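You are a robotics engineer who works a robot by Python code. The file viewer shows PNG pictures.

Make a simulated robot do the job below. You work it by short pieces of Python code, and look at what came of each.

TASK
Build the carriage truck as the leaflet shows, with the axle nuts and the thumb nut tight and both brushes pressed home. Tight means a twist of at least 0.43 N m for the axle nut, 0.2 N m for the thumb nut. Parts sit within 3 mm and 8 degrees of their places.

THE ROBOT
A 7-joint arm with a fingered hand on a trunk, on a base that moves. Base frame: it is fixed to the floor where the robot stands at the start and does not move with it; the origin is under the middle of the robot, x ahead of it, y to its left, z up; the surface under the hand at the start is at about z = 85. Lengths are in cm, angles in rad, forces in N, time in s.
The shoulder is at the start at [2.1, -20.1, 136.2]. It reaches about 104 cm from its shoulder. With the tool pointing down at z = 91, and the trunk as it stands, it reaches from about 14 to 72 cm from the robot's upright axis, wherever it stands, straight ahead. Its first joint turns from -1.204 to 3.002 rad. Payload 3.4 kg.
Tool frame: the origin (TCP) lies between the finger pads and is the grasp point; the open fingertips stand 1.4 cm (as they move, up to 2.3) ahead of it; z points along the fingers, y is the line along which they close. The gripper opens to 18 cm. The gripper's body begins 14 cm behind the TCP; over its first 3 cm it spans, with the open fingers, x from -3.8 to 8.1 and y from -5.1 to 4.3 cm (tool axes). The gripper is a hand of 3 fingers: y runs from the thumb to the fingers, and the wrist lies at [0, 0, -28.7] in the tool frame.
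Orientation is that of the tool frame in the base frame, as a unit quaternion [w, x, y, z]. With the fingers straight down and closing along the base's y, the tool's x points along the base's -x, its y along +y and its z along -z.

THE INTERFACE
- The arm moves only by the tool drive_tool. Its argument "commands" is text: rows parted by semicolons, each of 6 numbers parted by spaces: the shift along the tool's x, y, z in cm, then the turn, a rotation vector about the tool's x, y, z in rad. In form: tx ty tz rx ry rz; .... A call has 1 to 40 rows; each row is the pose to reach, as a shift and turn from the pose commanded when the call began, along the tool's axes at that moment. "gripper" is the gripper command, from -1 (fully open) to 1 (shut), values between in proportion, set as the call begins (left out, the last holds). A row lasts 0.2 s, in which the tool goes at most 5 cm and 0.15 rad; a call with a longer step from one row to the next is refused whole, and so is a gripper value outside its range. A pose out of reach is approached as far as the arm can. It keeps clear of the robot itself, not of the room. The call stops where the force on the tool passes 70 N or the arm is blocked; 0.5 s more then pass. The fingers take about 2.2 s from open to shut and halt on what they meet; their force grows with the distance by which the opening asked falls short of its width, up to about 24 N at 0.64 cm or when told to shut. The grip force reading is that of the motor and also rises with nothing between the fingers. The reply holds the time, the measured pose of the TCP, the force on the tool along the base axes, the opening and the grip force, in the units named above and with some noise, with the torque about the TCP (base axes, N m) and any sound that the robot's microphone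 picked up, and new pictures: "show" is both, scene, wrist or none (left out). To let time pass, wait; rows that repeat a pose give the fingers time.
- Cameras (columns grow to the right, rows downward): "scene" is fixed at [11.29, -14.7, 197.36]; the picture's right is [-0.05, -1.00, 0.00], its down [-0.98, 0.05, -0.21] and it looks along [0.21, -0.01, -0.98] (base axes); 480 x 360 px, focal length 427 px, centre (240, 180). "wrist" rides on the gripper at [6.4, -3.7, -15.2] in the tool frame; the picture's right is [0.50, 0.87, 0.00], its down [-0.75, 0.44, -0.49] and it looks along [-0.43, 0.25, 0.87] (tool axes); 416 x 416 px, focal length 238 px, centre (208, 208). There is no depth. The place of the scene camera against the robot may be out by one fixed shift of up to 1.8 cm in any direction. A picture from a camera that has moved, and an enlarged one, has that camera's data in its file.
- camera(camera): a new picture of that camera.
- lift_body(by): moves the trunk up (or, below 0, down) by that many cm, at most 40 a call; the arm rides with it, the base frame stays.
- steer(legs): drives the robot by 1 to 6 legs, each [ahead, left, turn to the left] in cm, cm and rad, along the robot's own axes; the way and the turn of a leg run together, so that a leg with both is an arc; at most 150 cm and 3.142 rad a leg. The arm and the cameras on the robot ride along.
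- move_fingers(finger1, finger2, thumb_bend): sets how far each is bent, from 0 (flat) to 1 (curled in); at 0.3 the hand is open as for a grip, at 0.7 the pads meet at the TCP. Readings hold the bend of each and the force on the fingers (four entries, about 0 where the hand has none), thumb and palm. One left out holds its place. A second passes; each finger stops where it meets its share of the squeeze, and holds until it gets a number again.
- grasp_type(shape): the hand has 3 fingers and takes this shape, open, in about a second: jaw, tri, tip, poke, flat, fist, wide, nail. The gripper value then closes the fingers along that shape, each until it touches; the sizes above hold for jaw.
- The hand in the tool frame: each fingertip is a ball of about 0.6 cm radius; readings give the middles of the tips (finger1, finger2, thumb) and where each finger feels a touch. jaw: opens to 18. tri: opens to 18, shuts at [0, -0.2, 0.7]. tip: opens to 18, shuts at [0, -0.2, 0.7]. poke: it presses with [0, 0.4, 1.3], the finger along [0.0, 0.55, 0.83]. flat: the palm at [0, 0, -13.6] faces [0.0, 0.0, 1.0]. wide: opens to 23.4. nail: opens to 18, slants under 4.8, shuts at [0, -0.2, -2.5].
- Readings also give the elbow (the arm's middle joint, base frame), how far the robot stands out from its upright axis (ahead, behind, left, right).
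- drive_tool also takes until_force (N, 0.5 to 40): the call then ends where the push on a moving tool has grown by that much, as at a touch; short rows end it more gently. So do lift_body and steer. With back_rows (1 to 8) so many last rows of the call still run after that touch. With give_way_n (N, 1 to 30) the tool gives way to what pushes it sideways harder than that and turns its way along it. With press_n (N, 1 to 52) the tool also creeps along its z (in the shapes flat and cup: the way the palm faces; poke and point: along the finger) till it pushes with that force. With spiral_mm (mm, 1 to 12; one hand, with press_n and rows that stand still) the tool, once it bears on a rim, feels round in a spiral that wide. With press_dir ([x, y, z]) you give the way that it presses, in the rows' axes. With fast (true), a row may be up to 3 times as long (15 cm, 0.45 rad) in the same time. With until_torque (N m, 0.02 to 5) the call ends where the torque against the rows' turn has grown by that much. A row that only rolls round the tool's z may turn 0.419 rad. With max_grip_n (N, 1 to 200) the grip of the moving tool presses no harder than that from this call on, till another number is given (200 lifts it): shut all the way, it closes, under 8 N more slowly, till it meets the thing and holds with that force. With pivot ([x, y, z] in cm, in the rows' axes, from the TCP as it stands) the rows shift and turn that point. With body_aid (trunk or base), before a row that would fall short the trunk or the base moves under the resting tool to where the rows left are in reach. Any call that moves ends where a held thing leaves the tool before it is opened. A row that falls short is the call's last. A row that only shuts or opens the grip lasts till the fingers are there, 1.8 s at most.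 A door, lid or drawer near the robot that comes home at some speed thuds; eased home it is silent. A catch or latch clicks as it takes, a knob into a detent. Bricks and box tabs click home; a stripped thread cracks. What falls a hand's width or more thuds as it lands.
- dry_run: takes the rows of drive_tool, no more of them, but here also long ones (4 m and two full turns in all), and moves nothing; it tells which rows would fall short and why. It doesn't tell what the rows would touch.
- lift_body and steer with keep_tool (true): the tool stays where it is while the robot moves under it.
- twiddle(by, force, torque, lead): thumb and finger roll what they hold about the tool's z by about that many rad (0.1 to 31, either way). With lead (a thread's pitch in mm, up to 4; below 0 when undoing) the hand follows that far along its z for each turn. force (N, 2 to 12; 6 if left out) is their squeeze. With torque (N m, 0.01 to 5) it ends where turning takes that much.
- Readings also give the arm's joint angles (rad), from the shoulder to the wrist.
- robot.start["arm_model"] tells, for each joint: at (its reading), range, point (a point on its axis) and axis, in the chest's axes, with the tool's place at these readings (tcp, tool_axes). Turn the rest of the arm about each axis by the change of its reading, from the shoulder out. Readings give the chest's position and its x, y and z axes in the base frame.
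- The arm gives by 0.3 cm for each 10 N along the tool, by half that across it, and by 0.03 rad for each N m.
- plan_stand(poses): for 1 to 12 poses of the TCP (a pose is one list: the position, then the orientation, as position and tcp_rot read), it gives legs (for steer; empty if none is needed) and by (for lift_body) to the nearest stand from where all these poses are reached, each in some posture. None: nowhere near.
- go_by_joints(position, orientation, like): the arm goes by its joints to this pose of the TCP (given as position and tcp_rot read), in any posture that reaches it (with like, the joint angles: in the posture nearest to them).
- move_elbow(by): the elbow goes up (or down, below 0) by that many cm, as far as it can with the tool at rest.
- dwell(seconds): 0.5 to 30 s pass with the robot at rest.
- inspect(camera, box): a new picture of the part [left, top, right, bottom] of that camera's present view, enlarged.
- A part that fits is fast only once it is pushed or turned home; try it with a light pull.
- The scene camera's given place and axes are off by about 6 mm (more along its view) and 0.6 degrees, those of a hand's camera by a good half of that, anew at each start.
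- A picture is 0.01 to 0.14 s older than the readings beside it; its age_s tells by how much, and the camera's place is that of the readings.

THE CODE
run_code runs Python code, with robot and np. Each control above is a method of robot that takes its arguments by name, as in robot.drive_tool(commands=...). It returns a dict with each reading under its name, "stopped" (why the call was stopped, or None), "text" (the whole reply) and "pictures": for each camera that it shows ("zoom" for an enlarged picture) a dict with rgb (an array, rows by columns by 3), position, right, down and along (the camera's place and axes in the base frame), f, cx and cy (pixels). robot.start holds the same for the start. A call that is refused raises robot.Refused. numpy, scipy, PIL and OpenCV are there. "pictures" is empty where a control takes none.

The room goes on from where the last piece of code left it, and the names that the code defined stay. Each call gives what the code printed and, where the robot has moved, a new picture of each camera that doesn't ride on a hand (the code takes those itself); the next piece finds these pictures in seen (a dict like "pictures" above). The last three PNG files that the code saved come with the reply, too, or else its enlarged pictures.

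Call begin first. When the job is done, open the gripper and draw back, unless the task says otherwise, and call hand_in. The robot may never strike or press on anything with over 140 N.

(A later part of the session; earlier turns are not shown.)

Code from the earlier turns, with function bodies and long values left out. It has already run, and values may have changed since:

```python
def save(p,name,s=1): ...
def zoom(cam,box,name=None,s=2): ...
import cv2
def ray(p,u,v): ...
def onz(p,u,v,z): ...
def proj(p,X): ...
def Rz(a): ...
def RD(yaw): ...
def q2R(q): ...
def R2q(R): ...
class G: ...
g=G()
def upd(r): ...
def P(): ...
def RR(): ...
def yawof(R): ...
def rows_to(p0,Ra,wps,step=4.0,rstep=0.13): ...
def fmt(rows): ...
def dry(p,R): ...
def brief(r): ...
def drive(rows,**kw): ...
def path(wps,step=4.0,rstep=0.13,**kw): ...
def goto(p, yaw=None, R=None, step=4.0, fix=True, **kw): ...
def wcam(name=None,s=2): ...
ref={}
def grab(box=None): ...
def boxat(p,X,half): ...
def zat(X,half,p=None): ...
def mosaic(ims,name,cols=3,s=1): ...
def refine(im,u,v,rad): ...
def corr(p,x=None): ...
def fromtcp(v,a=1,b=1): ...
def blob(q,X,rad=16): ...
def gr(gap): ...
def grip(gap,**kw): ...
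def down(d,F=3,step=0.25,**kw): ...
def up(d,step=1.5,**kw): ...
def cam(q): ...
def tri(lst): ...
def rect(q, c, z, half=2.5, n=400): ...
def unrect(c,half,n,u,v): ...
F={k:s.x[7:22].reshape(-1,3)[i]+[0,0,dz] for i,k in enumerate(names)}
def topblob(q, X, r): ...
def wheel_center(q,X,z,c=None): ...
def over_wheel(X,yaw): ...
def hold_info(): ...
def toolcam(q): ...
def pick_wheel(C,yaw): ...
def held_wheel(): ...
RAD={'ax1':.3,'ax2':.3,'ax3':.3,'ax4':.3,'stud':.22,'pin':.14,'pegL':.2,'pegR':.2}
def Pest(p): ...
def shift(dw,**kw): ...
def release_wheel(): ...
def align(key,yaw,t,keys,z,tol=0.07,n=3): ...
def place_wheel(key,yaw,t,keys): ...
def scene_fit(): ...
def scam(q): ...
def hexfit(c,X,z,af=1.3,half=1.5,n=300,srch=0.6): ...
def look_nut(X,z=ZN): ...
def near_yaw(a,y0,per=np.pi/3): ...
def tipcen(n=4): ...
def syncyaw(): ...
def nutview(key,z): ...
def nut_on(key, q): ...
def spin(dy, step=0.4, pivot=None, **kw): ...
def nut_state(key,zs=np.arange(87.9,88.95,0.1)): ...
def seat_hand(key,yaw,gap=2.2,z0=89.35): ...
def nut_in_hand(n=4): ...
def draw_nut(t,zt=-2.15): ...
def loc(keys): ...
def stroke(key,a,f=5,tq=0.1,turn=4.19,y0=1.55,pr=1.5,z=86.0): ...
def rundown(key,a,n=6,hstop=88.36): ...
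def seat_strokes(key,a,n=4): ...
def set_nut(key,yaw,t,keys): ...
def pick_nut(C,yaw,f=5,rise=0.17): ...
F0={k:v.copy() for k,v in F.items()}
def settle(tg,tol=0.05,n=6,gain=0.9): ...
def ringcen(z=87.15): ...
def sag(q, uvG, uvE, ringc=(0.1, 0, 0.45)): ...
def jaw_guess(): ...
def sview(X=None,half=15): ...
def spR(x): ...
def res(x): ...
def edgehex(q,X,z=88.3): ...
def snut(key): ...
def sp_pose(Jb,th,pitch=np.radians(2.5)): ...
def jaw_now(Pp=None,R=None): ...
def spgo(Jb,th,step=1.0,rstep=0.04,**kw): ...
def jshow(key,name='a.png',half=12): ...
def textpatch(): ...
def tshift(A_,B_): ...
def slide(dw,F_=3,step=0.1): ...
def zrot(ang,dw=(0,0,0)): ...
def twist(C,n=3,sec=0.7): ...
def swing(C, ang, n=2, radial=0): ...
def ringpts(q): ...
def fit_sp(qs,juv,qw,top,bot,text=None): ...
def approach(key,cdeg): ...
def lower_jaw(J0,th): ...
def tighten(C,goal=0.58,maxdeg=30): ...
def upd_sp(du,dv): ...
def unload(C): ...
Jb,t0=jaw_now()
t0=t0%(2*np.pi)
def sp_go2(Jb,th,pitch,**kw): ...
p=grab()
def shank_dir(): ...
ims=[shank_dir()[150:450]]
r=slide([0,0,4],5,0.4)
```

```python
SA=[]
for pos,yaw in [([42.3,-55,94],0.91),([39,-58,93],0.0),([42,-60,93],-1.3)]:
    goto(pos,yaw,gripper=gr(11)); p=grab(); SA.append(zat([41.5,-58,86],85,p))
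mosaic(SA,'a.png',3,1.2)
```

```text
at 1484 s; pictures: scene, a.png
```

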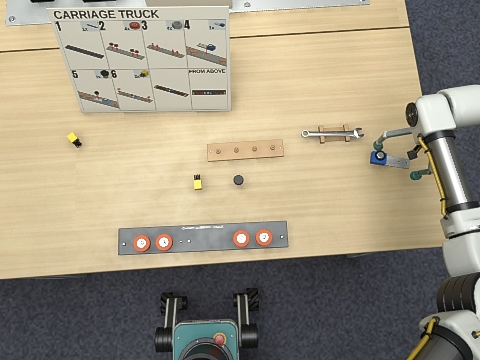

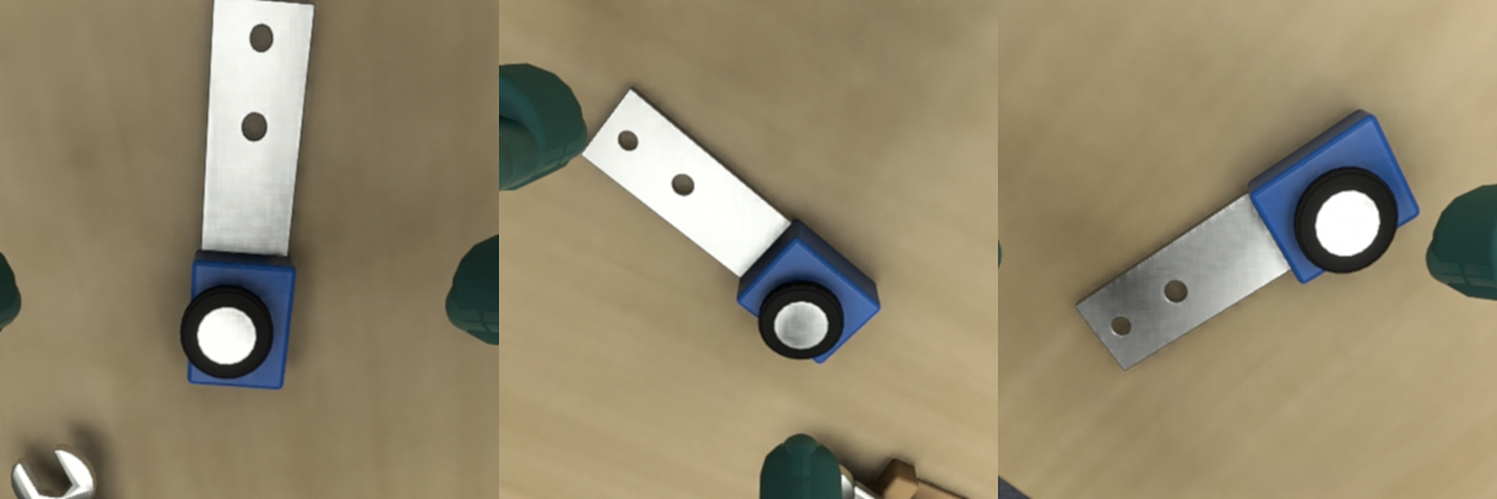

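```python
def T3(*uv): 
    return tri([(cam(SA[i]),((u[0]-499.2*i)/1.2,u[1]/1.2)) for i,u in enumerate(uv) if u is not None])
h1,e=T3((261,38),(627.5,140.5),(1121,326)); print('small hole',h1,e)
h2,e=T3((254,127),(683,184.5),(1176,291)); print('big hole',h2,e)
print('disc',T3((227,335),(801,325),(1347,223)))
c1=T3((282,388),(879,308),(1370,116))[0]; c2=T3((189,382),(821,362),(1419,212))[0]; c3=T3((193,262),(738,297),(1305,282))[0]; c4=T3((295,267),(793,238),(1252,190))[0]
print(c1,c2,c3,c4); BC=(c1+c2+c3+c4)/4; sdir=(h1-BC)[:2]; print(BC,np.degrees(np.arctan2(*(h1-h2)[1::-1])),np.degrees(np.arctan2(sdir[1],sdir[0])),np.linalg.norm(h1-h2),np.linalg.norm((h2-BC)[:2]),np.linalg.norm(c1-c2),np.linalg.norm(c1-c4))
save(rect(cam(SA[2]),[41.5,-59],h1[2],6,800),'a.png')
```

```text
small hole [ 40.652 -63.158  85.57 ] [array([-0.1,  1.2]), array([-1.1, -0.1]), array([-0.2, -0.5])]
big hole [ 41.108 -60.987  85.526] [array([-0.2,  1.3]), array([-1.1, -0.2]), array([-0.5, -0.6])]
disc (array([ 42.641, -55.57 ,  87.868]), [array([-0.6,  1.8]), array([-0.9, -0.5]), array([-1.1, -0.4])])
[ 41.115 -53.358  87.102] [ 44.147 -53.875  86.86 ] [ 43.437 -57.633  86.622] [ 40.379 -57.053  86.763]
[ 42.269 -55.48   86.836] -101.85458930440382 -101.89551558350315 2.219467414773094 5.6283618789405 3.0857028050653468 3.7834510919395004
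at 1484 s; pictures: a.png
```

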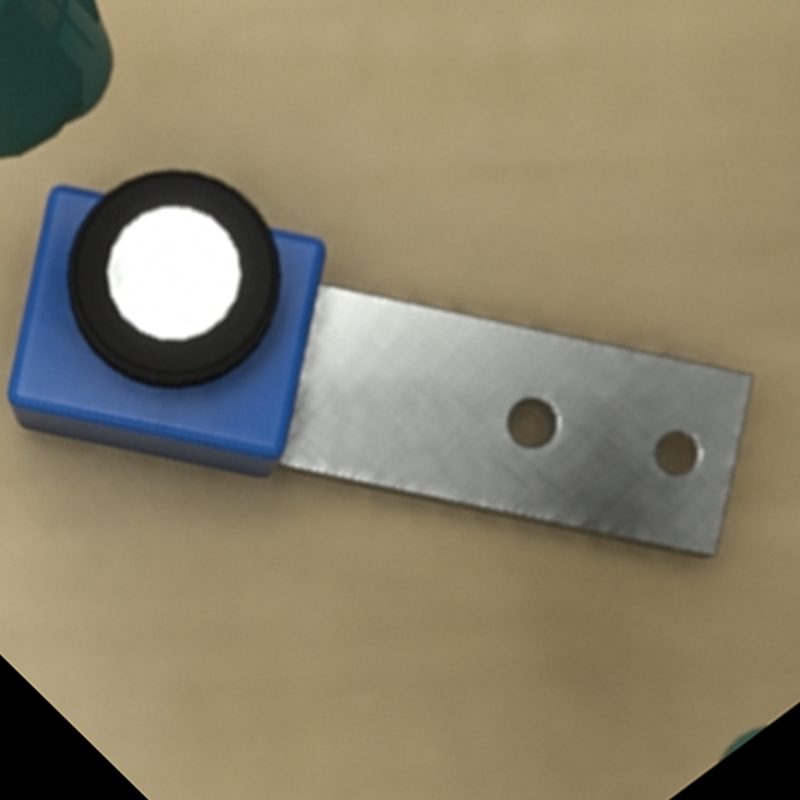

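```python
sa=np.radians(-101.9); u_=np.array([np.cos(sa),np.sin(sa),0]); yaw=sa+2*np.pi-np.radians(210)
G_=BC+u_*0.15
goto([G_[0],G_[1],93],yaw,gripper=gr(5.2)); goto([G_[0],G_[1],88.6],yaw)
p=grab(); q=zat(BC,60,p); I0=rect(cam(q),G_,86.85,3.5,420)
r=path([([G_[0],G_[1],86.65],RD(yaw))],step=0.15,until_force=3); brief(r)
settle([G_[0],G_[1],86.55],tol=0.07,n=3); hold_info()
p=grab(); q=zat(BC,70,p); mosaic([I0,q],'a.png',2,1.3)
```

```text
t 1493.8 pos [42.25, -55.9, 86.52] yaw 0.841 F [-0.3, 0.0, 0.1] T [0.01, -0.02, 0.02] gap 5.06 gf 0.1 stop None
settled [ 42.312 -55.575  86.502] 1
gap 5.06 gf 0.1 ff [0.0, 0.0, 0.0, 0.1, 0.0, 0.0] tips [[2.86, 1.56, 0.63], [-2.7, 1.61, 0.77], [-0.03, -3.17, 0.67]] touch None
at 1496 s; pictures: scene, a.png
```

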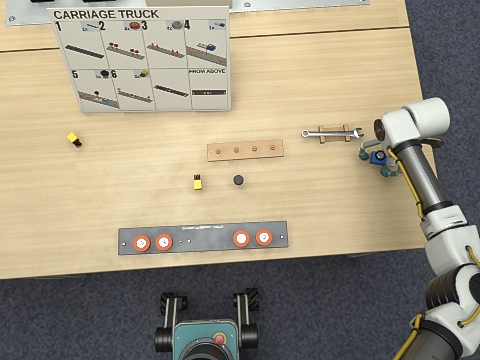

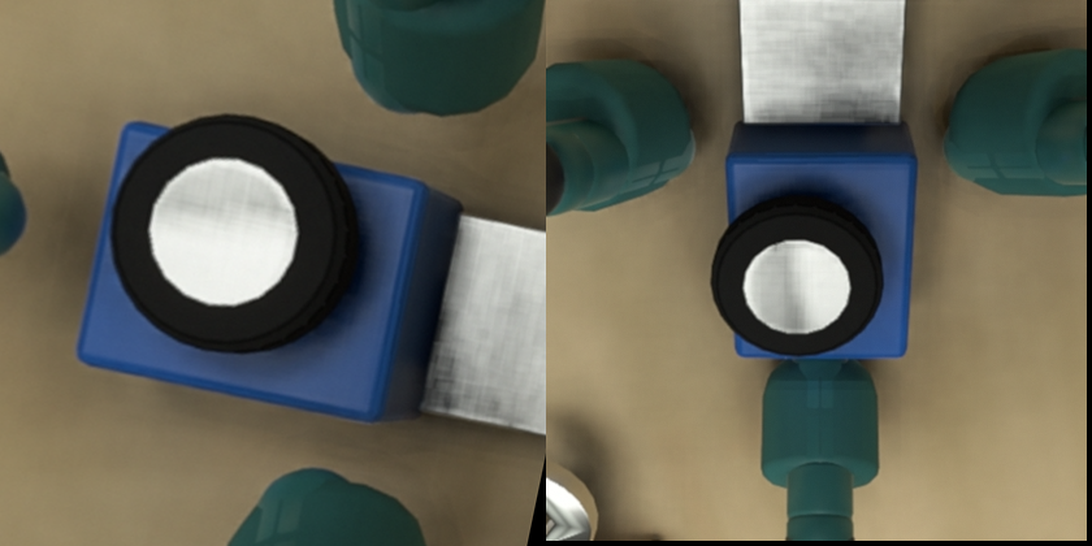

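```python
r=drive([np.zeros(6)],gripper=1,max_grip_n=5); hold_info()
r=drive([np.zeros(6)]*5,gripper=1,max_grip_n=10); brief(r); hold_info(); g.zg=Pest(grab())[2]
def holes(q,zt):
    tc=toolcam(q); out=[]; gI=q['rgb'].astype(np.float32)
    half=2.2;n=440; c0=np.array([6.75*np.cos(-np.pi/6),6.75*np.sin(-np.pi/6)]); I=rect(tc,c0,zt,half,n); px=2*half/(n-1)
    f=cv2.GaussianBlur(I.astype(np.float32),(0,0),1.2); M=sum(np.hypot(cv2.Sobel(f[...,k],cv2.CV_32F,1,0),cv2.Sobel(f[...,k],cv2.CV_32F,0,1)) for k in range(3)); J=I.copy()
    for L,rad in ((5.55,.375),(7.75,.325)):
        yy,xx=np.mgrid[-50:51,-50:51]; K=(abs(np.hypot(xx,yy)*px-rad)<0.015).astype(np.float32)
        C=cv2.filter2D(np.sqrt(M),-1,K); e=np.array([L*np.cos(-np.pi/6),L*np.sin(-np.pi/6)]); v0=int((c0[0]+half-e[0])/px);u0=int((c0[1]+half-e[1])/px)
        W_=C[v0-70:v0+70,u0-70:u0+70]; v,u=np.unravel_index(W_.argmax(),W_.shape); u+=u0-70;v+=v0-70
        cv2.circle(J,(int(u),int(v)),int(rad/px),(255,0,0),1); out.append(unrect(c0,half,n,u,v))
    return np.array(out),J
zt=g.zg-85.45
q=zoom('wrist',[138,5,278,145]); H0,Ja=holes(q,zt); print(H0,np.linalg.norm(H0[1]-H0[0]))
r=up(1.5,0.4); upd(robot.dwell(seconds=2)); hold_info()
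q=zoom('wrist',[138,5,278,145]); H1,Jb=holes(q,zt); print(H1,np.linalg.norm(H1[1]-H1[0])); mosaic([Ja,Jb,wcam()],'a.png')
```

```text
gap 3.55 gf 5.4 ff [4.3, 4.0, 0.1, 0.1, 4.1, 0.0] tips [[2.01, 1.25, 0.7], [-1.87, 1.08, 0.68], [0.01, -2.36, 0.73]] touch [[1.82, 0.82, 0.67], [-1.51, 0.86, 0.63], [0.16, -1.86, 0.72]]
t 1498.2 pos [42.33, -55.55, 86.55] yaw 0.841 F [0.5, 0.4, -0.1] T [-0.02, -0.03, -0.02] gap 3.53 gf 9.5 stop None
gap 3.53 gf 9.5 ff [8.7, 8.2, 0.0, 0.0, 8.4, 0.1] tips [[2.01, 1.25, 0.7], [-1.72, 1.07, 0.75], [-0.01, -2.31, 0.61]] touch [[1.8, 0.91, 0.76], [-1.53, 0.95, 0.69], [0.16, -1.86, 0.59]]
[[ 5.079 -2.949]
 [ 7.003 -4.082]] 2.2329213149845692
gap 3.55 gf 10.0 ff [9.1, 7.6, 0.0, 0.0, 8.9, 0.1] tips [[2.01, 1.11, 0.66], [-1.72, 1.07, 0.75], [0.0, -2.37, 0.6]] touch [[1.79, 0.75, 0.67], [-1.43, 0.91, 0.7], [0.28, -1.89, 0.5]]
[[ 5.069 -2.979]
 [ 6.993 -4.132]] 2.2431552733590707
at 1502 s; pictures: scene, a.png
```

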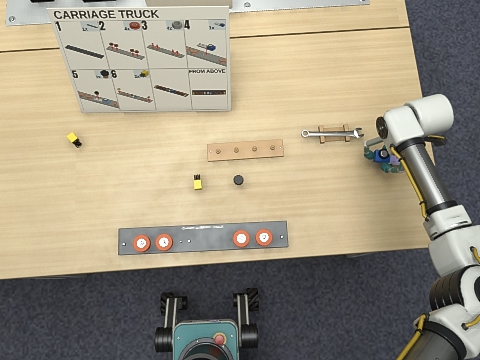

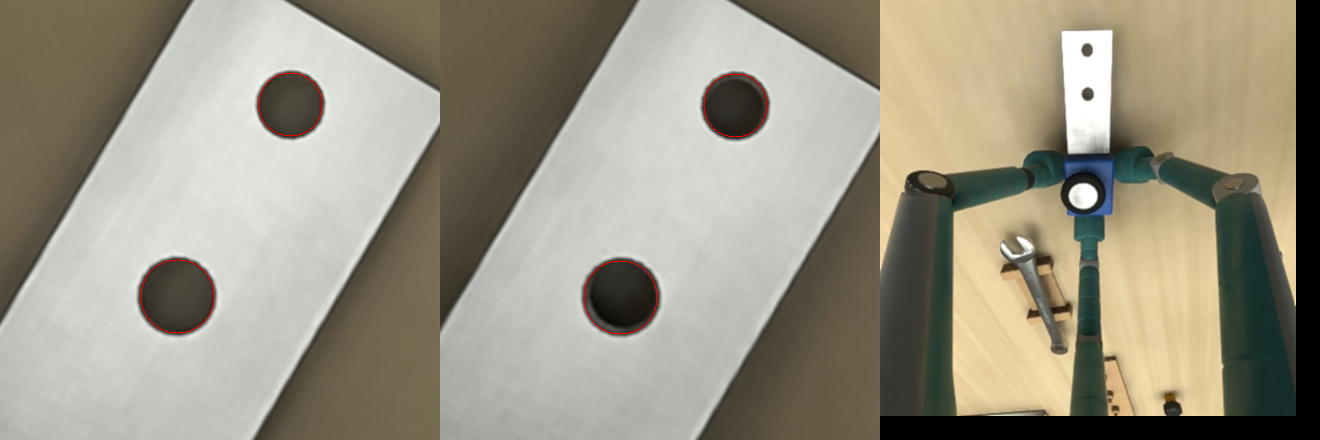

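```python
up(5,1.0); syncyaw()
hd=H1[1]-H1[0]; ang_t=np.arctan2(hd[1],hd[0])
yaw2=np.radians(90.3)-(np.pi-ang_t); print(yaw2)
goto([34,-35,94],-0.6,step=2,fix=False)
def arm_target(stud,yaw_): return stud-RD(yaw_)@np.r_[H1[0],0]
tg=arm_target(F0['stud']+[0.05,-0.05,0],yaw2)
goto([tg[0]+3.2,tg[1],94],yaw2,step=2,fix=False); goto([tg[0]+3.2,tg[1],91],yaw2)
p=grab(); ims=[]
for k in ('stud','pin'):
    q=zat(F0[k],35,p); X,J=topblob(q,F0[k],RAD[k]); print(k,X,X-F0[k]); F[k]=X; ims.append(J)
q=zoom('wrist',[138,5,278,145]); H1,Jb=holes(q,zt); print(H1); hold_info()
mosaic(ims+[p,Jb],'a.png',4)
```

```text
-2.1052135559345784
stud [21.733 -3.538 87.948] [-0.005  0.005  0.   ]
pin [21.719 -1.324 86.886] [-0.015  0.005  0.   ]
[[ 5.119 -3.109]
 [ 7.013 -4.242]]
gap 3.52 gf 7.1 ff [7.6, 4.0, 0.0, 0.0, 7.7, 0.1] tips [[2.01, 1.11, 0.66], [-1.81, 0.96, 0.55], [0.04, -2.35, 0.67]] touch [[1.81, 0.65, 0.7], [-1.4, 0.8, 0.76], [0.18, -2.07, 0.7]]
at 1512 s; pictures: scene, a.png
```

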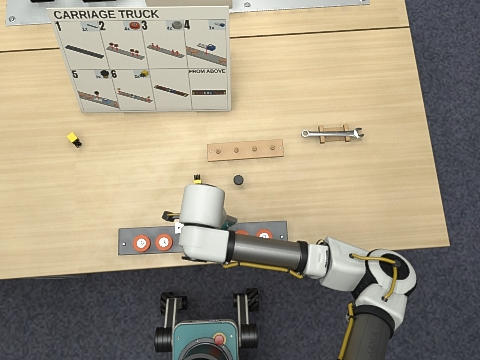

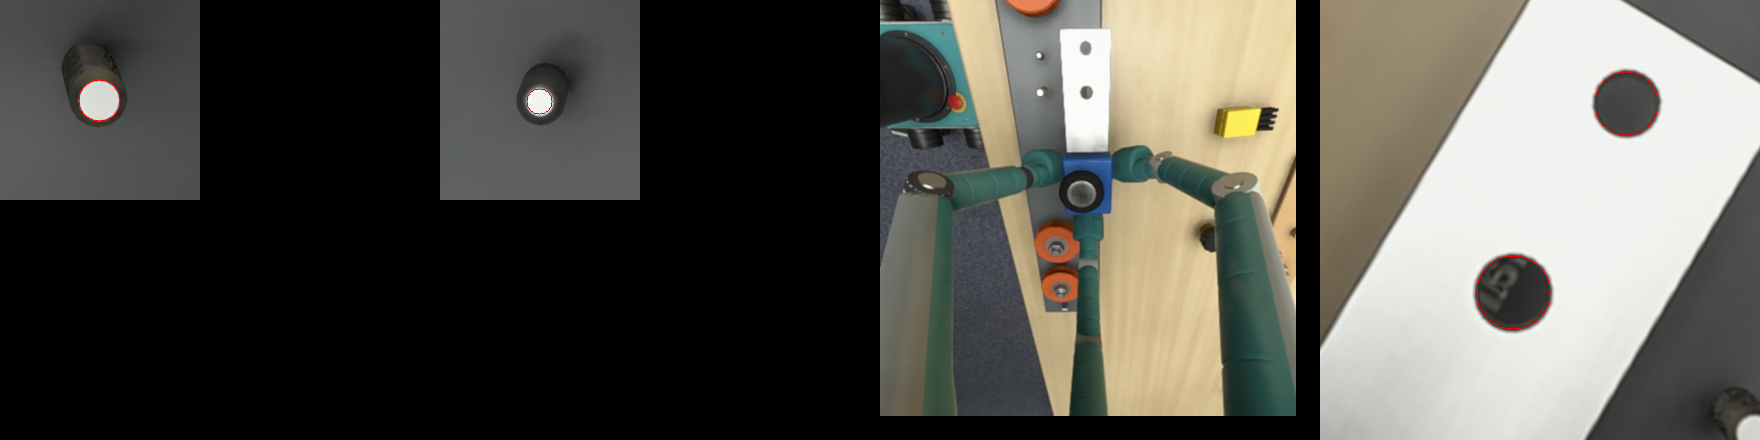

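```python
def through():
    p=grab(); q=zoom('wrist',[138,5,278,145]); H,J=holes(q,zt); z=Pest(p)[2]; tc=toolcam(q); e=[]
    for k,h in zip(('stud','pin'),H):
        zz=z-F[k][2]; half=0.8;n=160; I=rect(tc,h,zz,half,n); px=2*half/(n-1); gI=cv2.GaussianBlur(I.astype(np.float32).mean(2),(0,0),1.5)
        yy,xx=np.mgrid[-40:41,-40:41]; rr=np.hypot(xx,yy)*px; r_=RAD[k]; K=(rr<r_-.02)/np.sum(rr<r_-.02)-((rr>r_+.01)&(rr<r_+.06))/np.sum((rr>r_+.01)&(rr<r_+.06))
        C=cv2.filter2D(gI,-1,K.astype(np.float32))[55:105,55:105]; v,u=np.unravel_index(C.argmax(),C.shape); x=unrect(h,half,n,u+55,v+55); e.append(RR()@np.r_[x-h,0])
    print('z',z,'stud off',e[0][:2],'pin off',e[1][:2]); return np.array(e),J,H
hd=H1[1]-H1[0]; yaw2=np.radians(90.3)-(np.pi-np.arctan2(hd[1],hd[0])); tg=arm_target(F['stud'],yaw2)
goto([tg[0],tg[1],91],yaw2,fix=False); goto([tg[0],tg[1],89.95],yaw2)
e,J,H=through(); mosaic([J,wcam()],'a.png',2,1.5)
```

```text
z 89.86507194013184 stud off [ 0.112 -0.038] pin off [ 0.086 -0.338]
at 1514 s; pictures: scene, a.png
```

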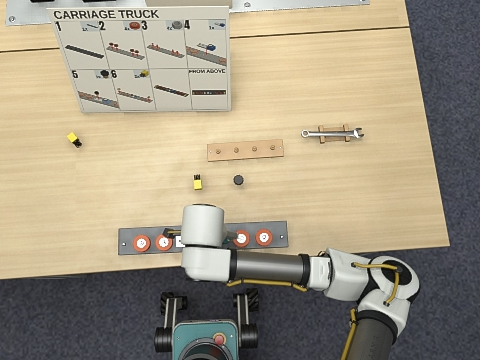

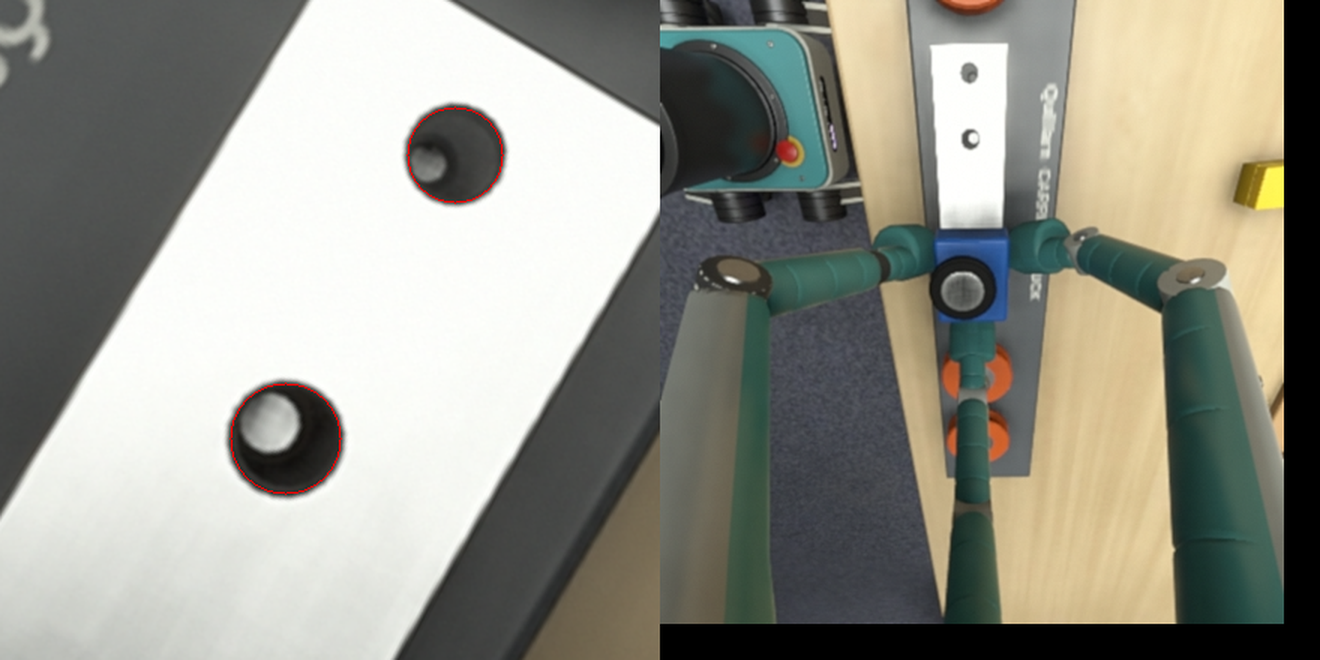

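```python
shift([0.13,-0.03,-0.15]); e,J1,H=through()
if np.linalg.norm(e[0][:2])>0.06 and np.linalg.norm(e[0][:2])<0.25:
    shift([e[0][0],e[0][1],0]); e,J1,H=through()
r=down(1.1,3,0.08); brief(r); e,J2,H=through(); mosaic([J1,J2],'a.png',2,1.3)
```

```text
z 89.72507194013185 stud off [ 0.005 -0.021] pin off [-0.022 -0.028]
t 1518.2 pos [21.79, -9.58, 88.71] yaw -2.108 F [-0.2, -0.5, -1.4] T [-0.04, 0.0, -0.01] gap 3.56 gf 7.1 stop None
z 88.73007194013185 stud off [ 0.002 -0.007] pin off [-0.016  0.003]
at 1519 s; pictures: scene, a.png
```

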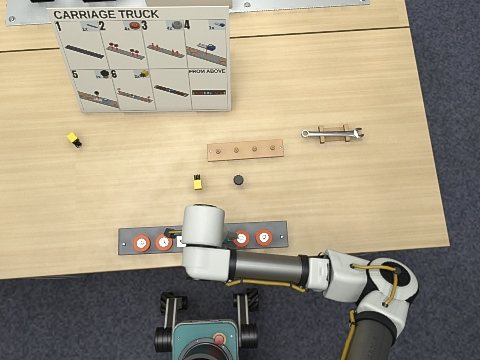

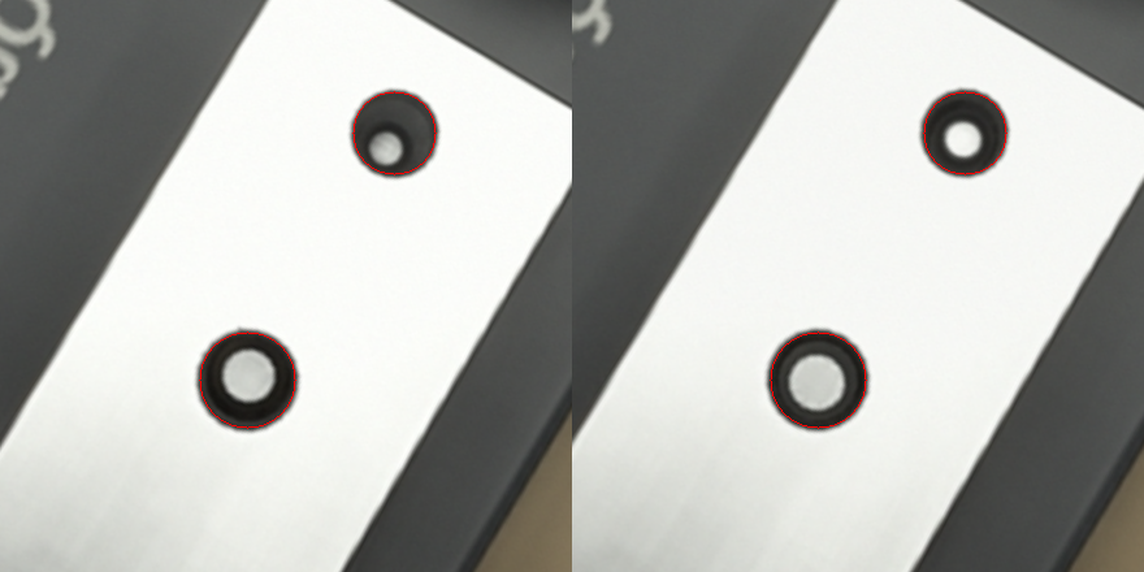

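```python
r=down(1.7,3,0.08); brief(r); print('rise',Pest(grab())[2]-g.zg); hold_info()
p=grab(); q=zoom('wrist',[138,5,278,145]); mosaic([q,p],'a.png',2,1.4)
```

```text
t 1523.6 pos [21.86, -9.54, 87.3] yaw -2.108 F [-0.3, -0.4, -0.2] T [0.03, -0.01, -0.02] gap 3.51 gf 8.6 stop stopped in row 22: the force on the tool changed by as much as was asked; the commanded pose now lies on the row's line, as far along as the tool got
rise 0.8376074125635711
gap 3.48 gf 7.1 ff [8.3, 3.3, 0.0, 0.0, 7.8, 0.1] tips [[2.01, 1.11, 0.66], [-1.83, 1.14, 0.74], [0.01, -2.29, 0.65]] touch [[1.8, 0.8, 0.68], [-1.38, 0.73, 0.65], [0.16, -1.98, 0.76]]
at 1525 s; pictures: scene, a.png
```

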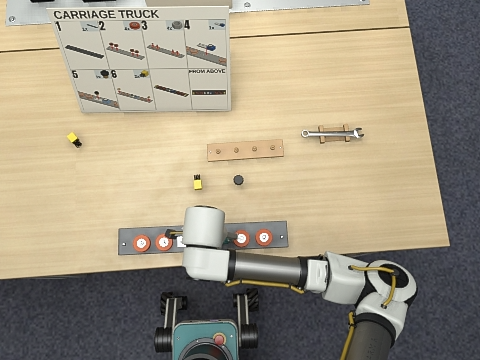

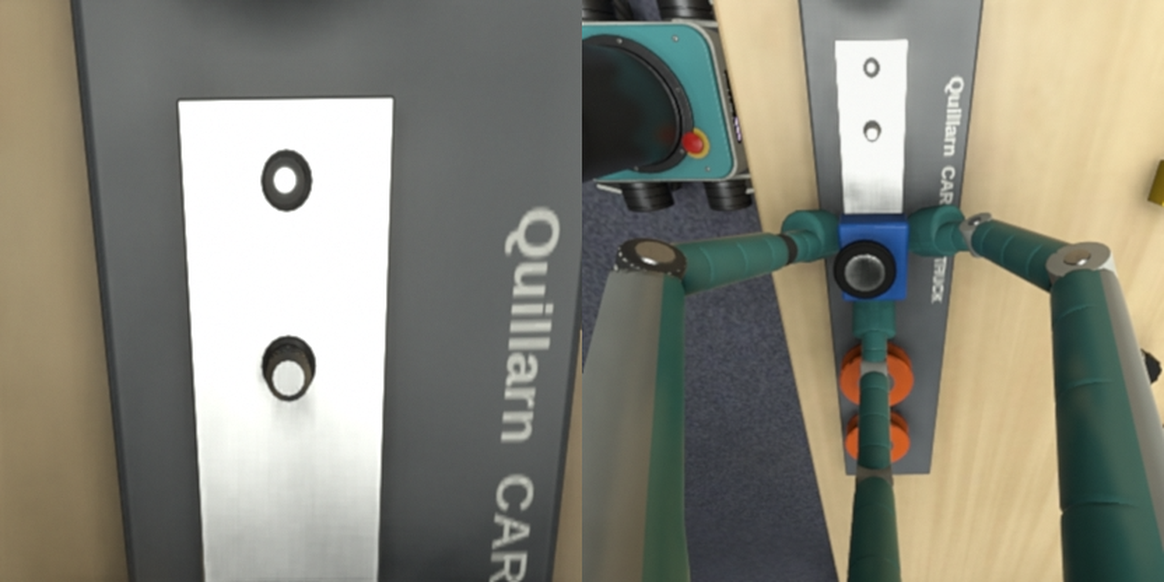

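```python
grip(4.8); r=slide([0,0,5],4,0.5); brief(r); syncyaw()
TN=[]
for pos,yaw in [([37.5,-17,94],-1.2),([32,-21,91],0.0),([37.4,-16.9,91],0.3)]:
    goto(pos,yaw,gripper=gr(9)); p=grab(); TN.append(zat([37.5,-17,86.3],35,p))
mosaic(TN,'a.png',3,1.2); zoom('scene',[160,215,240,275],'b.png')
```

```text
t 1528.5 pos [21.92, -9.51, 92.31] yaw -2.106 F [-0.9, -0.2, -0.4] T [-0.04, 0.02, -0.05] gap 4.95 gf 0.0 stop None
at 1537 s; pictures: scene, a.png, b.png
```

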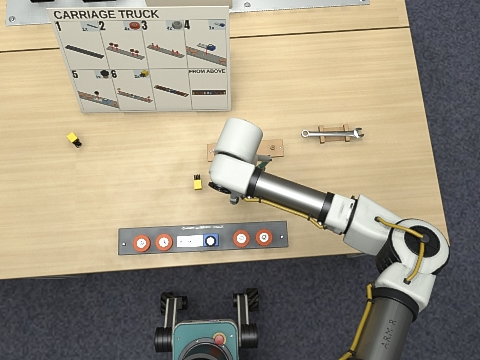

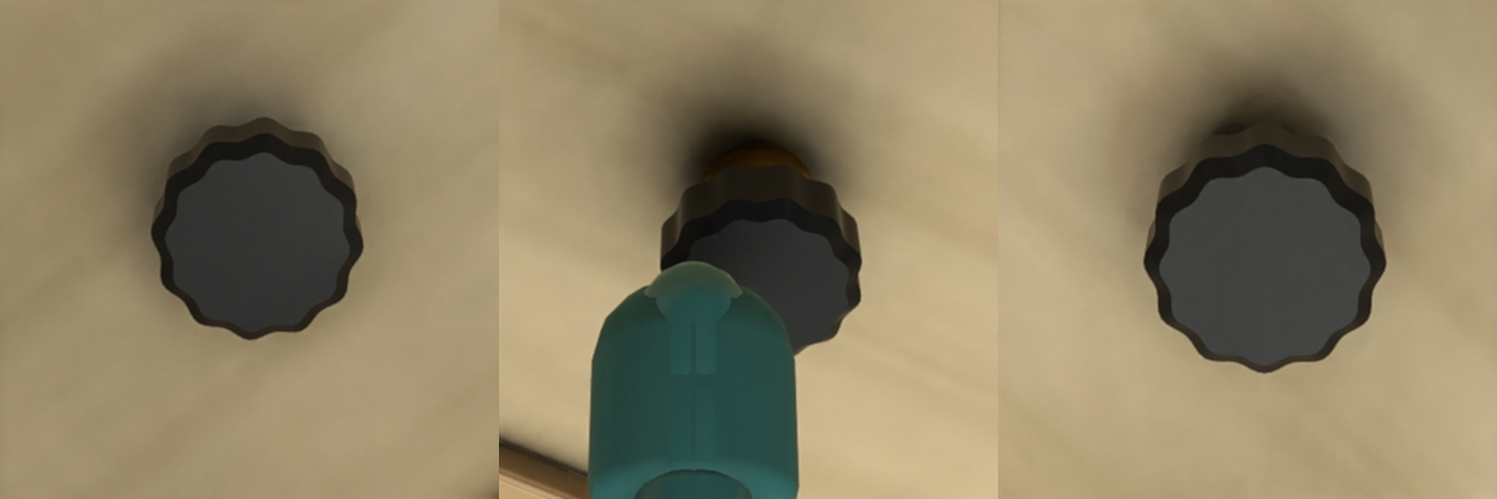

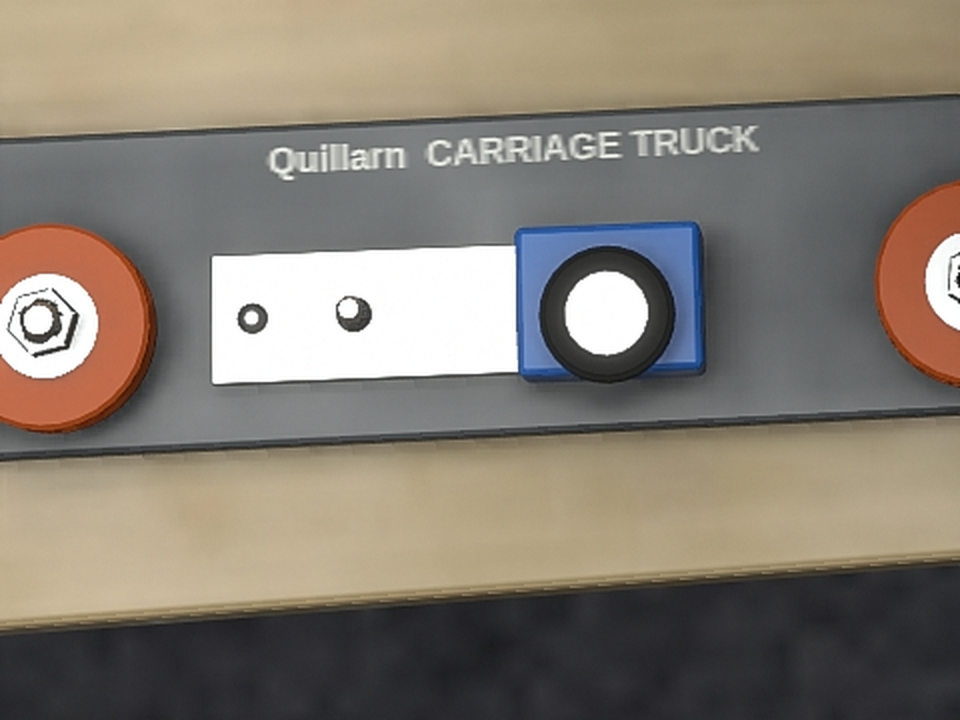

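```python
def TT(i,u): return (cam(TN[i]),((u[0]-499.2*i)/1.2,u[1]/1.2))
sq=zoom('scene',[218,165,258,195]) 
X,e=tri([TT(0,(257,240)),TT(2,(1265,263.5)),TT(1,(761,283)),(scam(ref['mid']),(410.5,268))]); print(X,e)
c=cam(TN[2]); 
print('dia',np.linalg.norm(onz(c,(1144-998.4)/1.2,262/1.2,X[2]-.15)-onz(c,(1386-998.4)/1.2,262/1.2,X[2]-.15)))
# side view: heights of the rim's top and bottom edge nearest the camera
c=cam(TN[1]); dh=(c['position']-X)[:2]; dh/=np.linalg.norm(dh)
for z in np.arange(84.8,87.6,0.2): print(round(z,1),(proj(c,np.r_[X[:2]+dh*1.28,z])*1.2).round(),(proj(c,np.r_[X[:2]+dh*0.7,z])*1.2).round())
TH=X
```

```text
[ 37.477 -16.918  87.385] [array([-0.6, -0.1]), array([0.8, 2.8]), array([ 0.6, -1.8]), array([ 0.5, -0.4])]
dia 2.7938470837397826
84.8 [254. 100.] [255. 134.]
85.0 [254. 108.] [256. 142.]
85.2 [254. 115.] [256. 149.]
85.4 [255. 122.] [256. 157.]
85.6 [255. 130.] [257. 165.]
85.8 [256. 138.] [257. 172.]
86.0 [256. 145.] [258. 180.]
86.2 [256. 153.] [258. 188.]
86.4 [257. 161.] [258. 197.]
86.6 [257. 169.] [259. 205.]
86.8 [257. 178.] [259. 213.]
87.0 [258. 186.] [260. 222.]
87.2 [258. 195.] [260. 230.]
87.4 [259. 203.] [260. 239.]
at 1537 s; pictures: 2154_zoom.png
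```

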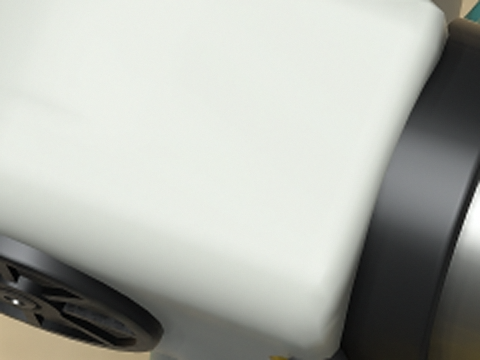

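```python
yaw=0.56
goto([TH[0],TH[1],89.6],yaw,gripper=gr(4.0))
def knob(q,X,z,c=None):
    half=2.2;n=330; c=cam(q) if c is None else c; I=rect(c,X,z,half,n); px=2*half/(n-1); gI=cv2.GaussianBlur(I.astype(np.float32).mean(2),(0,0),1.0); best=(-1e9,)
    m=110; vv,uu=np.mgrid[-m:m+1,-m:m+1]; xx=-vv*px; yy=-uu*px; rr=np.hypot(xx,yy); ph=np.arctan2(yy,xx)
    gI=np.minimum(gI,np.median(gI[150:180,150:180])*1.1)
    for a in np.arange(0,30,1.5)*np.pi/180:
        e=rr/(1+0.035*np.cos(12*(ph-a))); inn=(e>1.05)&(e<1.15); out=(e>1.21)&(e<1.29); K=inn/inn.sum()-out/out.sum()
        C=cv2.filter2D(gI,-1,K.astype(np.float32))[120:210,120:210]; v,u=np.unravel_index(C.argmax(),C.shape)
        if C[v,u]>best[0]: best=(C[v,u],u+120,v+120,a)
    sc,u,v,a=best; J=np.clip(I.astype(float)*1.8,0,255).astype(np.uint8)
    pp=np.array([[u-np.sin(k)*1.18*(1+.035*np.cos(12*(k-a)))/px,v-np.cos(k)*1.18*(1+.035*np.cos(12*(k-a)))/px] for k in np.arange(0,6.283,0.05)]); cv2.polylines(J,[pp.round().astype(np.int32)],True,(255,0,0),1)
    return unrect(X,half,n,u,v),a,J
p=grab(); q=zat(TH,40,p); c_,a_,J=knob(q,TH,87.39); print(c_,np.degrees(a_),Pest(p))
settle([c_[0],c_[1],87.42],tol=0.07,n=4); hold_info()
p=grab(); q=zat(TH,45,p); c_,a_,J2=knob(q,TH,87.39); print(c_,np.degrees(a_),Pest(p)); mosaic([J,J2,q],'a.png')
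```

```text
[ 37.47  -16.897] 16.5 [ 37.374 -17.023  89.59 ]
settled [ 37.474 -16.888  87.365] 3
gap 3.79 gf 0.1 ff [0.0, 0.1, 0.0, 0.0, 0.1, 0.1] tips [[2.12, 1.37, 0.78], [-2.29, 1.28, 0.82], [-0.09, -2.57, 0.8]] touch None
[ 37.524 -16.817] 18.0 [ 37.479 -16.893  87.365]
at 1545 s; pictures: scene, a.png
```

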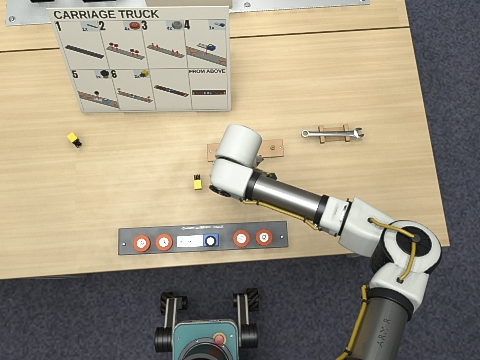

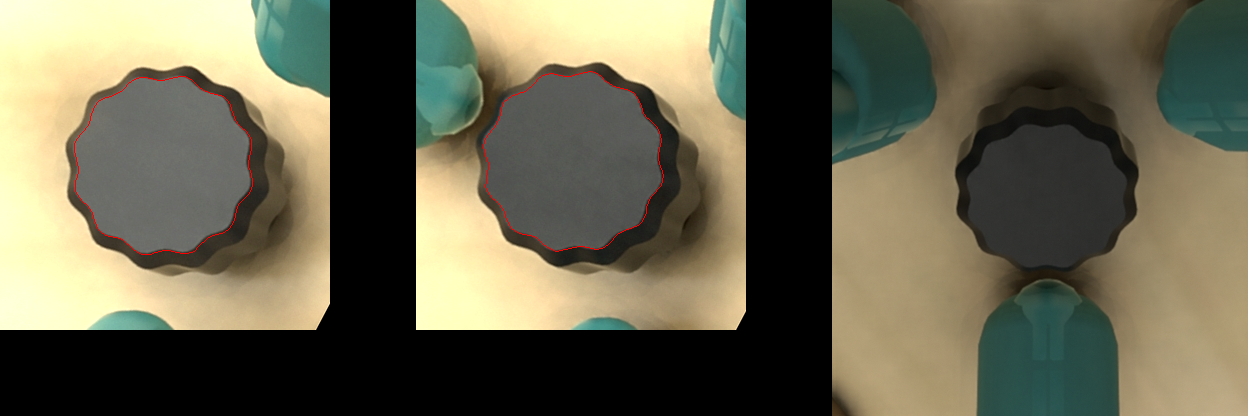

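```python
r=drive([np.zeros(6)],gripper=1,max_grip_n=5); hold_info()
r=drive([np.zeros(6)]*4,gripper=1,max_grip_n=8); brief(r); hold_info(); g.zg=Pest(grab())[2]
def knob_in_hand():
    q=zoom('wrist',[163,140,253,230]); c,a,J=knob(q,[0,0],g.zg-87.45,c=toolcam(q)); print('in hand',c,np.degrees(a)); return c,J,q
c0,J0_,q=knob_in_hand()
up(1.5,0.4); upd(robot.dwell(seconds=2)); hold_info(); c1,J1,q=knob_in_hand(); mosaic([J0_,J1,q],'a.png')
```

```text
gap 2.15 gf 5.0 ff [4.7, 4.8, 0.0, 0.0, 4.6, 0.1] tips [[1.53, 0.89, 0.82], [-1.7, 0.9, 0.6], [0.04, -1.49, 0.64]] touch [[1.08, 0.82, 0.76], [-1.26, 0.83, 0.66], [-0.13, -1.19, 0.65]]
t 1546.7 pos [37.49, -16.84, 87.37] yaw 0.557 F [-0.1, 0.0, -0.4] T [0.0, 0.01, 0.01] gap 2.25 gf 8.1 stop None
gap 2.25 gf 8.1 ff [7.8, 7.9, 0.0, 0.0, 7.5, 0.1] tips [[1.52, 0.8, 0.68], [-1.7, 1.08, 0.72], [-0.02, -1.48, 0.71]] touch [[1.1, 0.82, 0.74], [-1.33, 0.93, 0.68], [-0.09, -1.1, 0.76]]
in hand [-0.181  0.341] 13.5
gap 2.17 gf 7.9 ff [8.1, 8.3, 0.1, 0.0, 6.5, 0.0] tips [[1.59, 0.92, 0.7], [-1.7, 1.08, 0.72], [0.04, -1.55, 0.76]] touch [[1.05, 0.82, 0.73], [-1.35, 0.92, 0.72], [-0.15, -1.14, 0.69]]
in hand [-0.194  0.288] 14.999999999999998
at 1551 s; pictures: scene, a.png
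```

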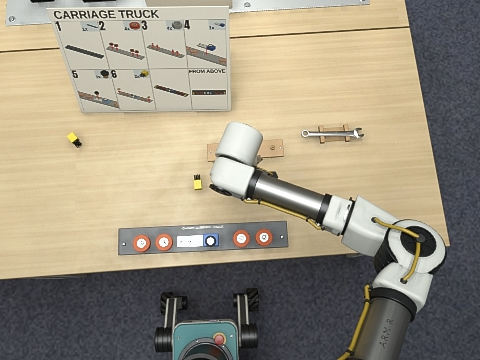

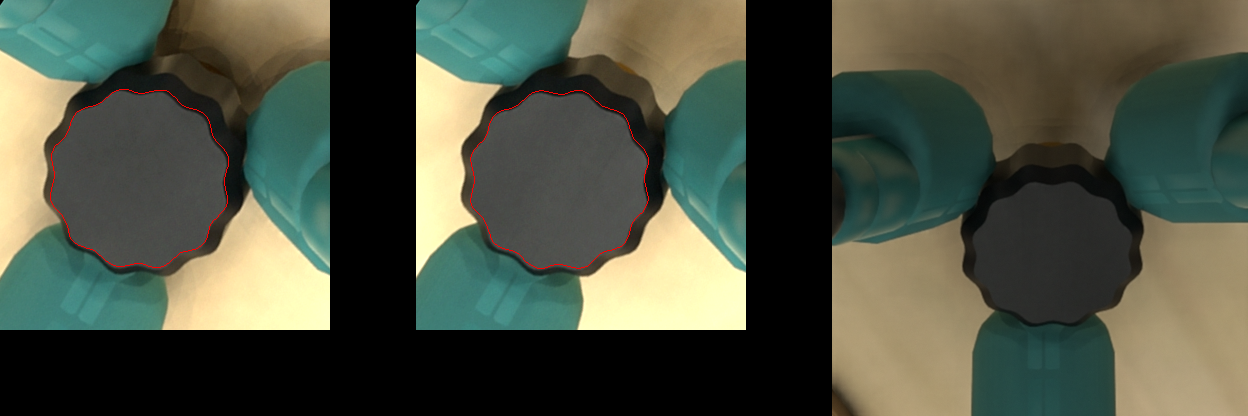

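```python
F['ax2']=F0['ax2']+[-0.01,0,0]; F['ax1']=F0['ax1'].copy()
t=np.array([-0.15,0.23]); yaw=0.56
up(4,1.0); goto([23,-4,93],yaw,step=2.5,fix=False)
pats=align('stud',yaw,t,['ax2','ax1'],90.8,tol=0.06,n=4)
r=down(1.6,2.5,0.07); brief(r); print('rise',Pest(grab())[2]-g.zg); hold_info()
c1,J1,q=knob_in_hand(); mosaic([q,wcam()]+pats,'a.png',4)
```

```text
offsets [[0.05, 0.01], [0.08, -0.05]] Pest [21.692 -3.889 90.96 ]
err [-0.024  0.096]
offsets [[0.08, -0.04], [0.1, -0.06]] Pest [21.687 -3.649 90.89 ]
err [-0.044 -0.118]
offsets [[-0.01, 0.03], [0.03, 0.01]] Pest [21.672 -3.804 90.885]
err [ 0.047 -0.023]
t 1562.7 pos [21.72, -3.86, 89.99] yaw 0.568 F [0.6, 0.1, 0.0] T [0.01, -0.01, -0.03] gap 2.16 gf 8.2 stop stopped in row 15: the force on the tool changed by as much as was asked; the commanded pose now lies on the row's line, as far along as the tool got
rise 2.6100493121643353
gap 2.16 gf 8.2 ff [7.8, 9.3, 0.1, 0.1, 5.9, 0.1] tips [[1.51, 0.96, 0.69], [-1.77, 0.94, 0.69], [0.04, -1.55, 0.76]] touch [[1.13, 0.88, 0.68], [-1.27, 0.91, 0.7], [-0.08, -1.09, 0.73]]
in hand [-0.194  0.274] 13.5
at 1563 s; pictures: scene, a.png
```

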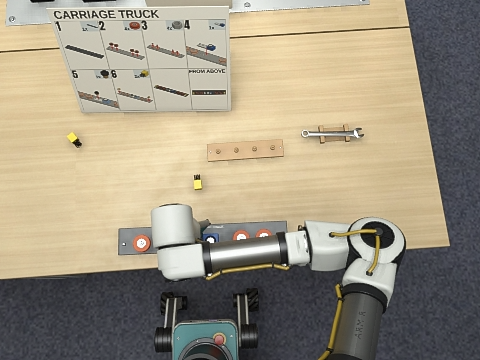

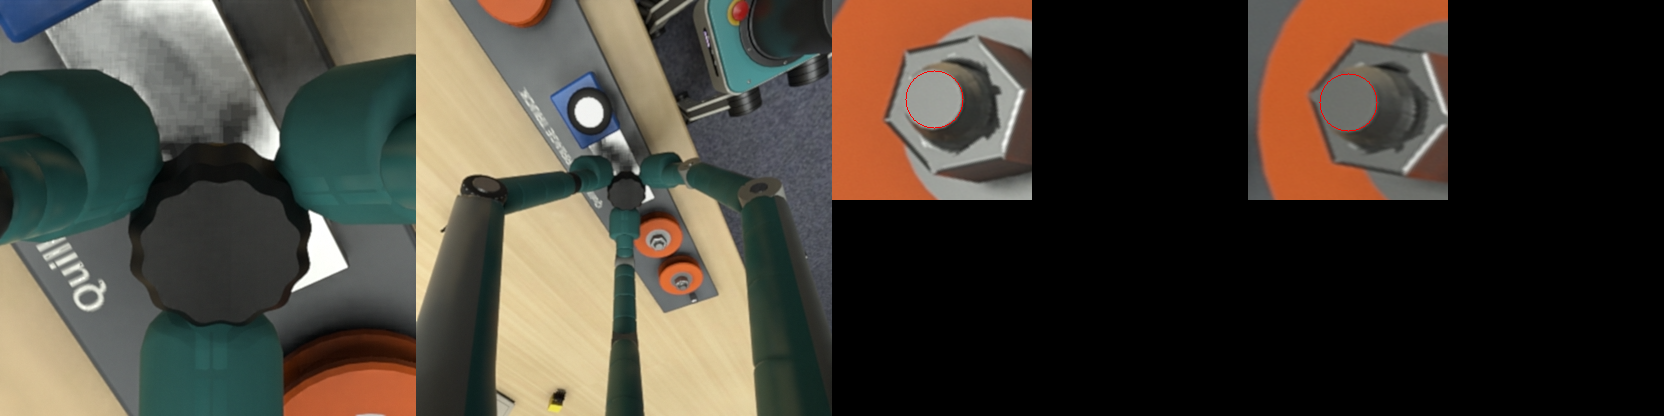

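```python
for dv in ([0.25,0,0],[-0.5,0,0],[0.25,0,0]):
    shift(dv); r=upd(robot.dwell(seconds=0.7)); print(r['position'],r['mean force'])
r=drive([np.zeros(6)]*4,press_n=2); brief(r)
for k in range(2):
    r=spin(-1.85,step=0.25,pivot=[t[0],t[1],0],until_torque=0.15,press_n=2); brief(r); hold_info()
    if r['stopped']: break
print(Pest(grab())[2]-g.zg, g.last['joint angles'])
c1,J1,q=knob_in_hand(); mosaic([q,wcam()],'a.png',4)
```

```text
[21.84, -3.9, 89.92] [-0.1, 0.21, 0.0]
[21.42, -3.85, 89.94] [0.24, 0.52, 0.37]
[21.61, -3.78, 90.06] [-0.33, 0.38, 0.29]
t 1568.3 pos [21.65, -3.73, 89.93] yaw 0.568 F [0.7, -0.9, 1.3] T [0.02, -0.05, 0.0] gap 2.16 gf 8.0 stop None
t 1570.5 pos [21.31, -3.59, 89.76] yaw -1.287 F [2.0, 0.7, -0.3] T [-0.04, -0.01, 0.02] gap 2.22 gf 5.4 stop None
gap 2.22 gf 5.4 ff [6.0, 7.2, 0.0, 0.0, 3.1, 0.0] tips [[1.44, 1.02, 0.69], [-1.67, 1.07, 0.72], [0.04, -1.55, 0.76]] touch [[1.15, 0.91, 0.69], [-1.34, 0.9, 0.78], [-0.12, -1.1, 0.67]]
t 1572.6 pos [21.89, -3.34, 89.15] yaw -3.136 F [0.9, 0.5, 0.0] T [-0.02, -0.01, 0.01] gap 2.18 gf 7.9 stop None
gap 2.18 gf 7.9 ff [8.1, 7.9, 0.0, 0.0, 5.7, 0.1] tips [[1.47, 0.9, 0.76], [-1.59, 1.01, 0.73], [0.04, -1.55, 0.76]] touch [[1.04, 0.86, 0.69], [-1.29, 0.85, 0.7], [-0.06, -1.04, 0.71]]
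1.7746611382949453 [0.473, 0.29, -1.038, 2.077, 0.611, -2.014, 2.812]
in hand [-0.181  0.288] 13.5
at 1573 s; pictures: scene, a.png
```

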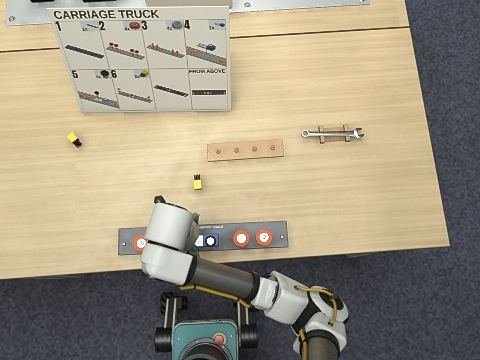

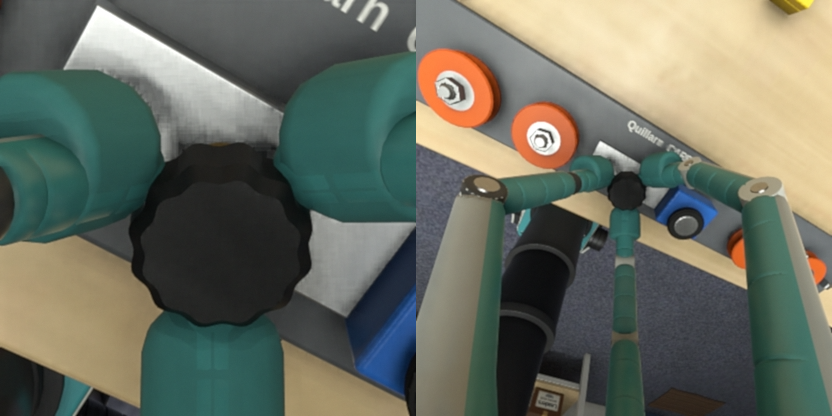

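```python
r=drive([np.zeros(6)]*8,press_n=3); brief(r); print(Pest(grab())[2]-g.zg)
grip(3.6); slide([0,0,2.2],4,0.4)
p=grab(); q=zat([21.73,-3.54,89],40,p); zk=87.45+1.7; c_,a_,J=knob(q,F['stud'],zk); print(c_,np.degrees(a_))
up(5)
r=upd(robot.steer(legs=[[-4,14,0]])); brief(r); print(r['robot x, y, heading'],r['joint angles']); syncyaw()
mosaic([q,J],'a.png')
```

```text
t 1574.9 pos [21.97, -3.34, 88.76] yaw -3.134 F [2.6, -0.5, 3.0] T [-0.01, -0.03, 0.03] gap 2.19 gf 8.2 stop None
1.4707165698517741
[21.794 -3.598] 18.0
t 1582.5 pos [17.8, 9.11, 94.86] yaw -3.136 F [0.5, -1.0, -0.1] T [0.15, 0.06, -0.02] gap 3.69 gf 0.1 stop None
[-21.25, 10.51, -0.005] [0.663, 0.394, -1.11, 2.203, 0.866, -2.009, 2.998]
at 1583 s; pictures: scene, a.png
```

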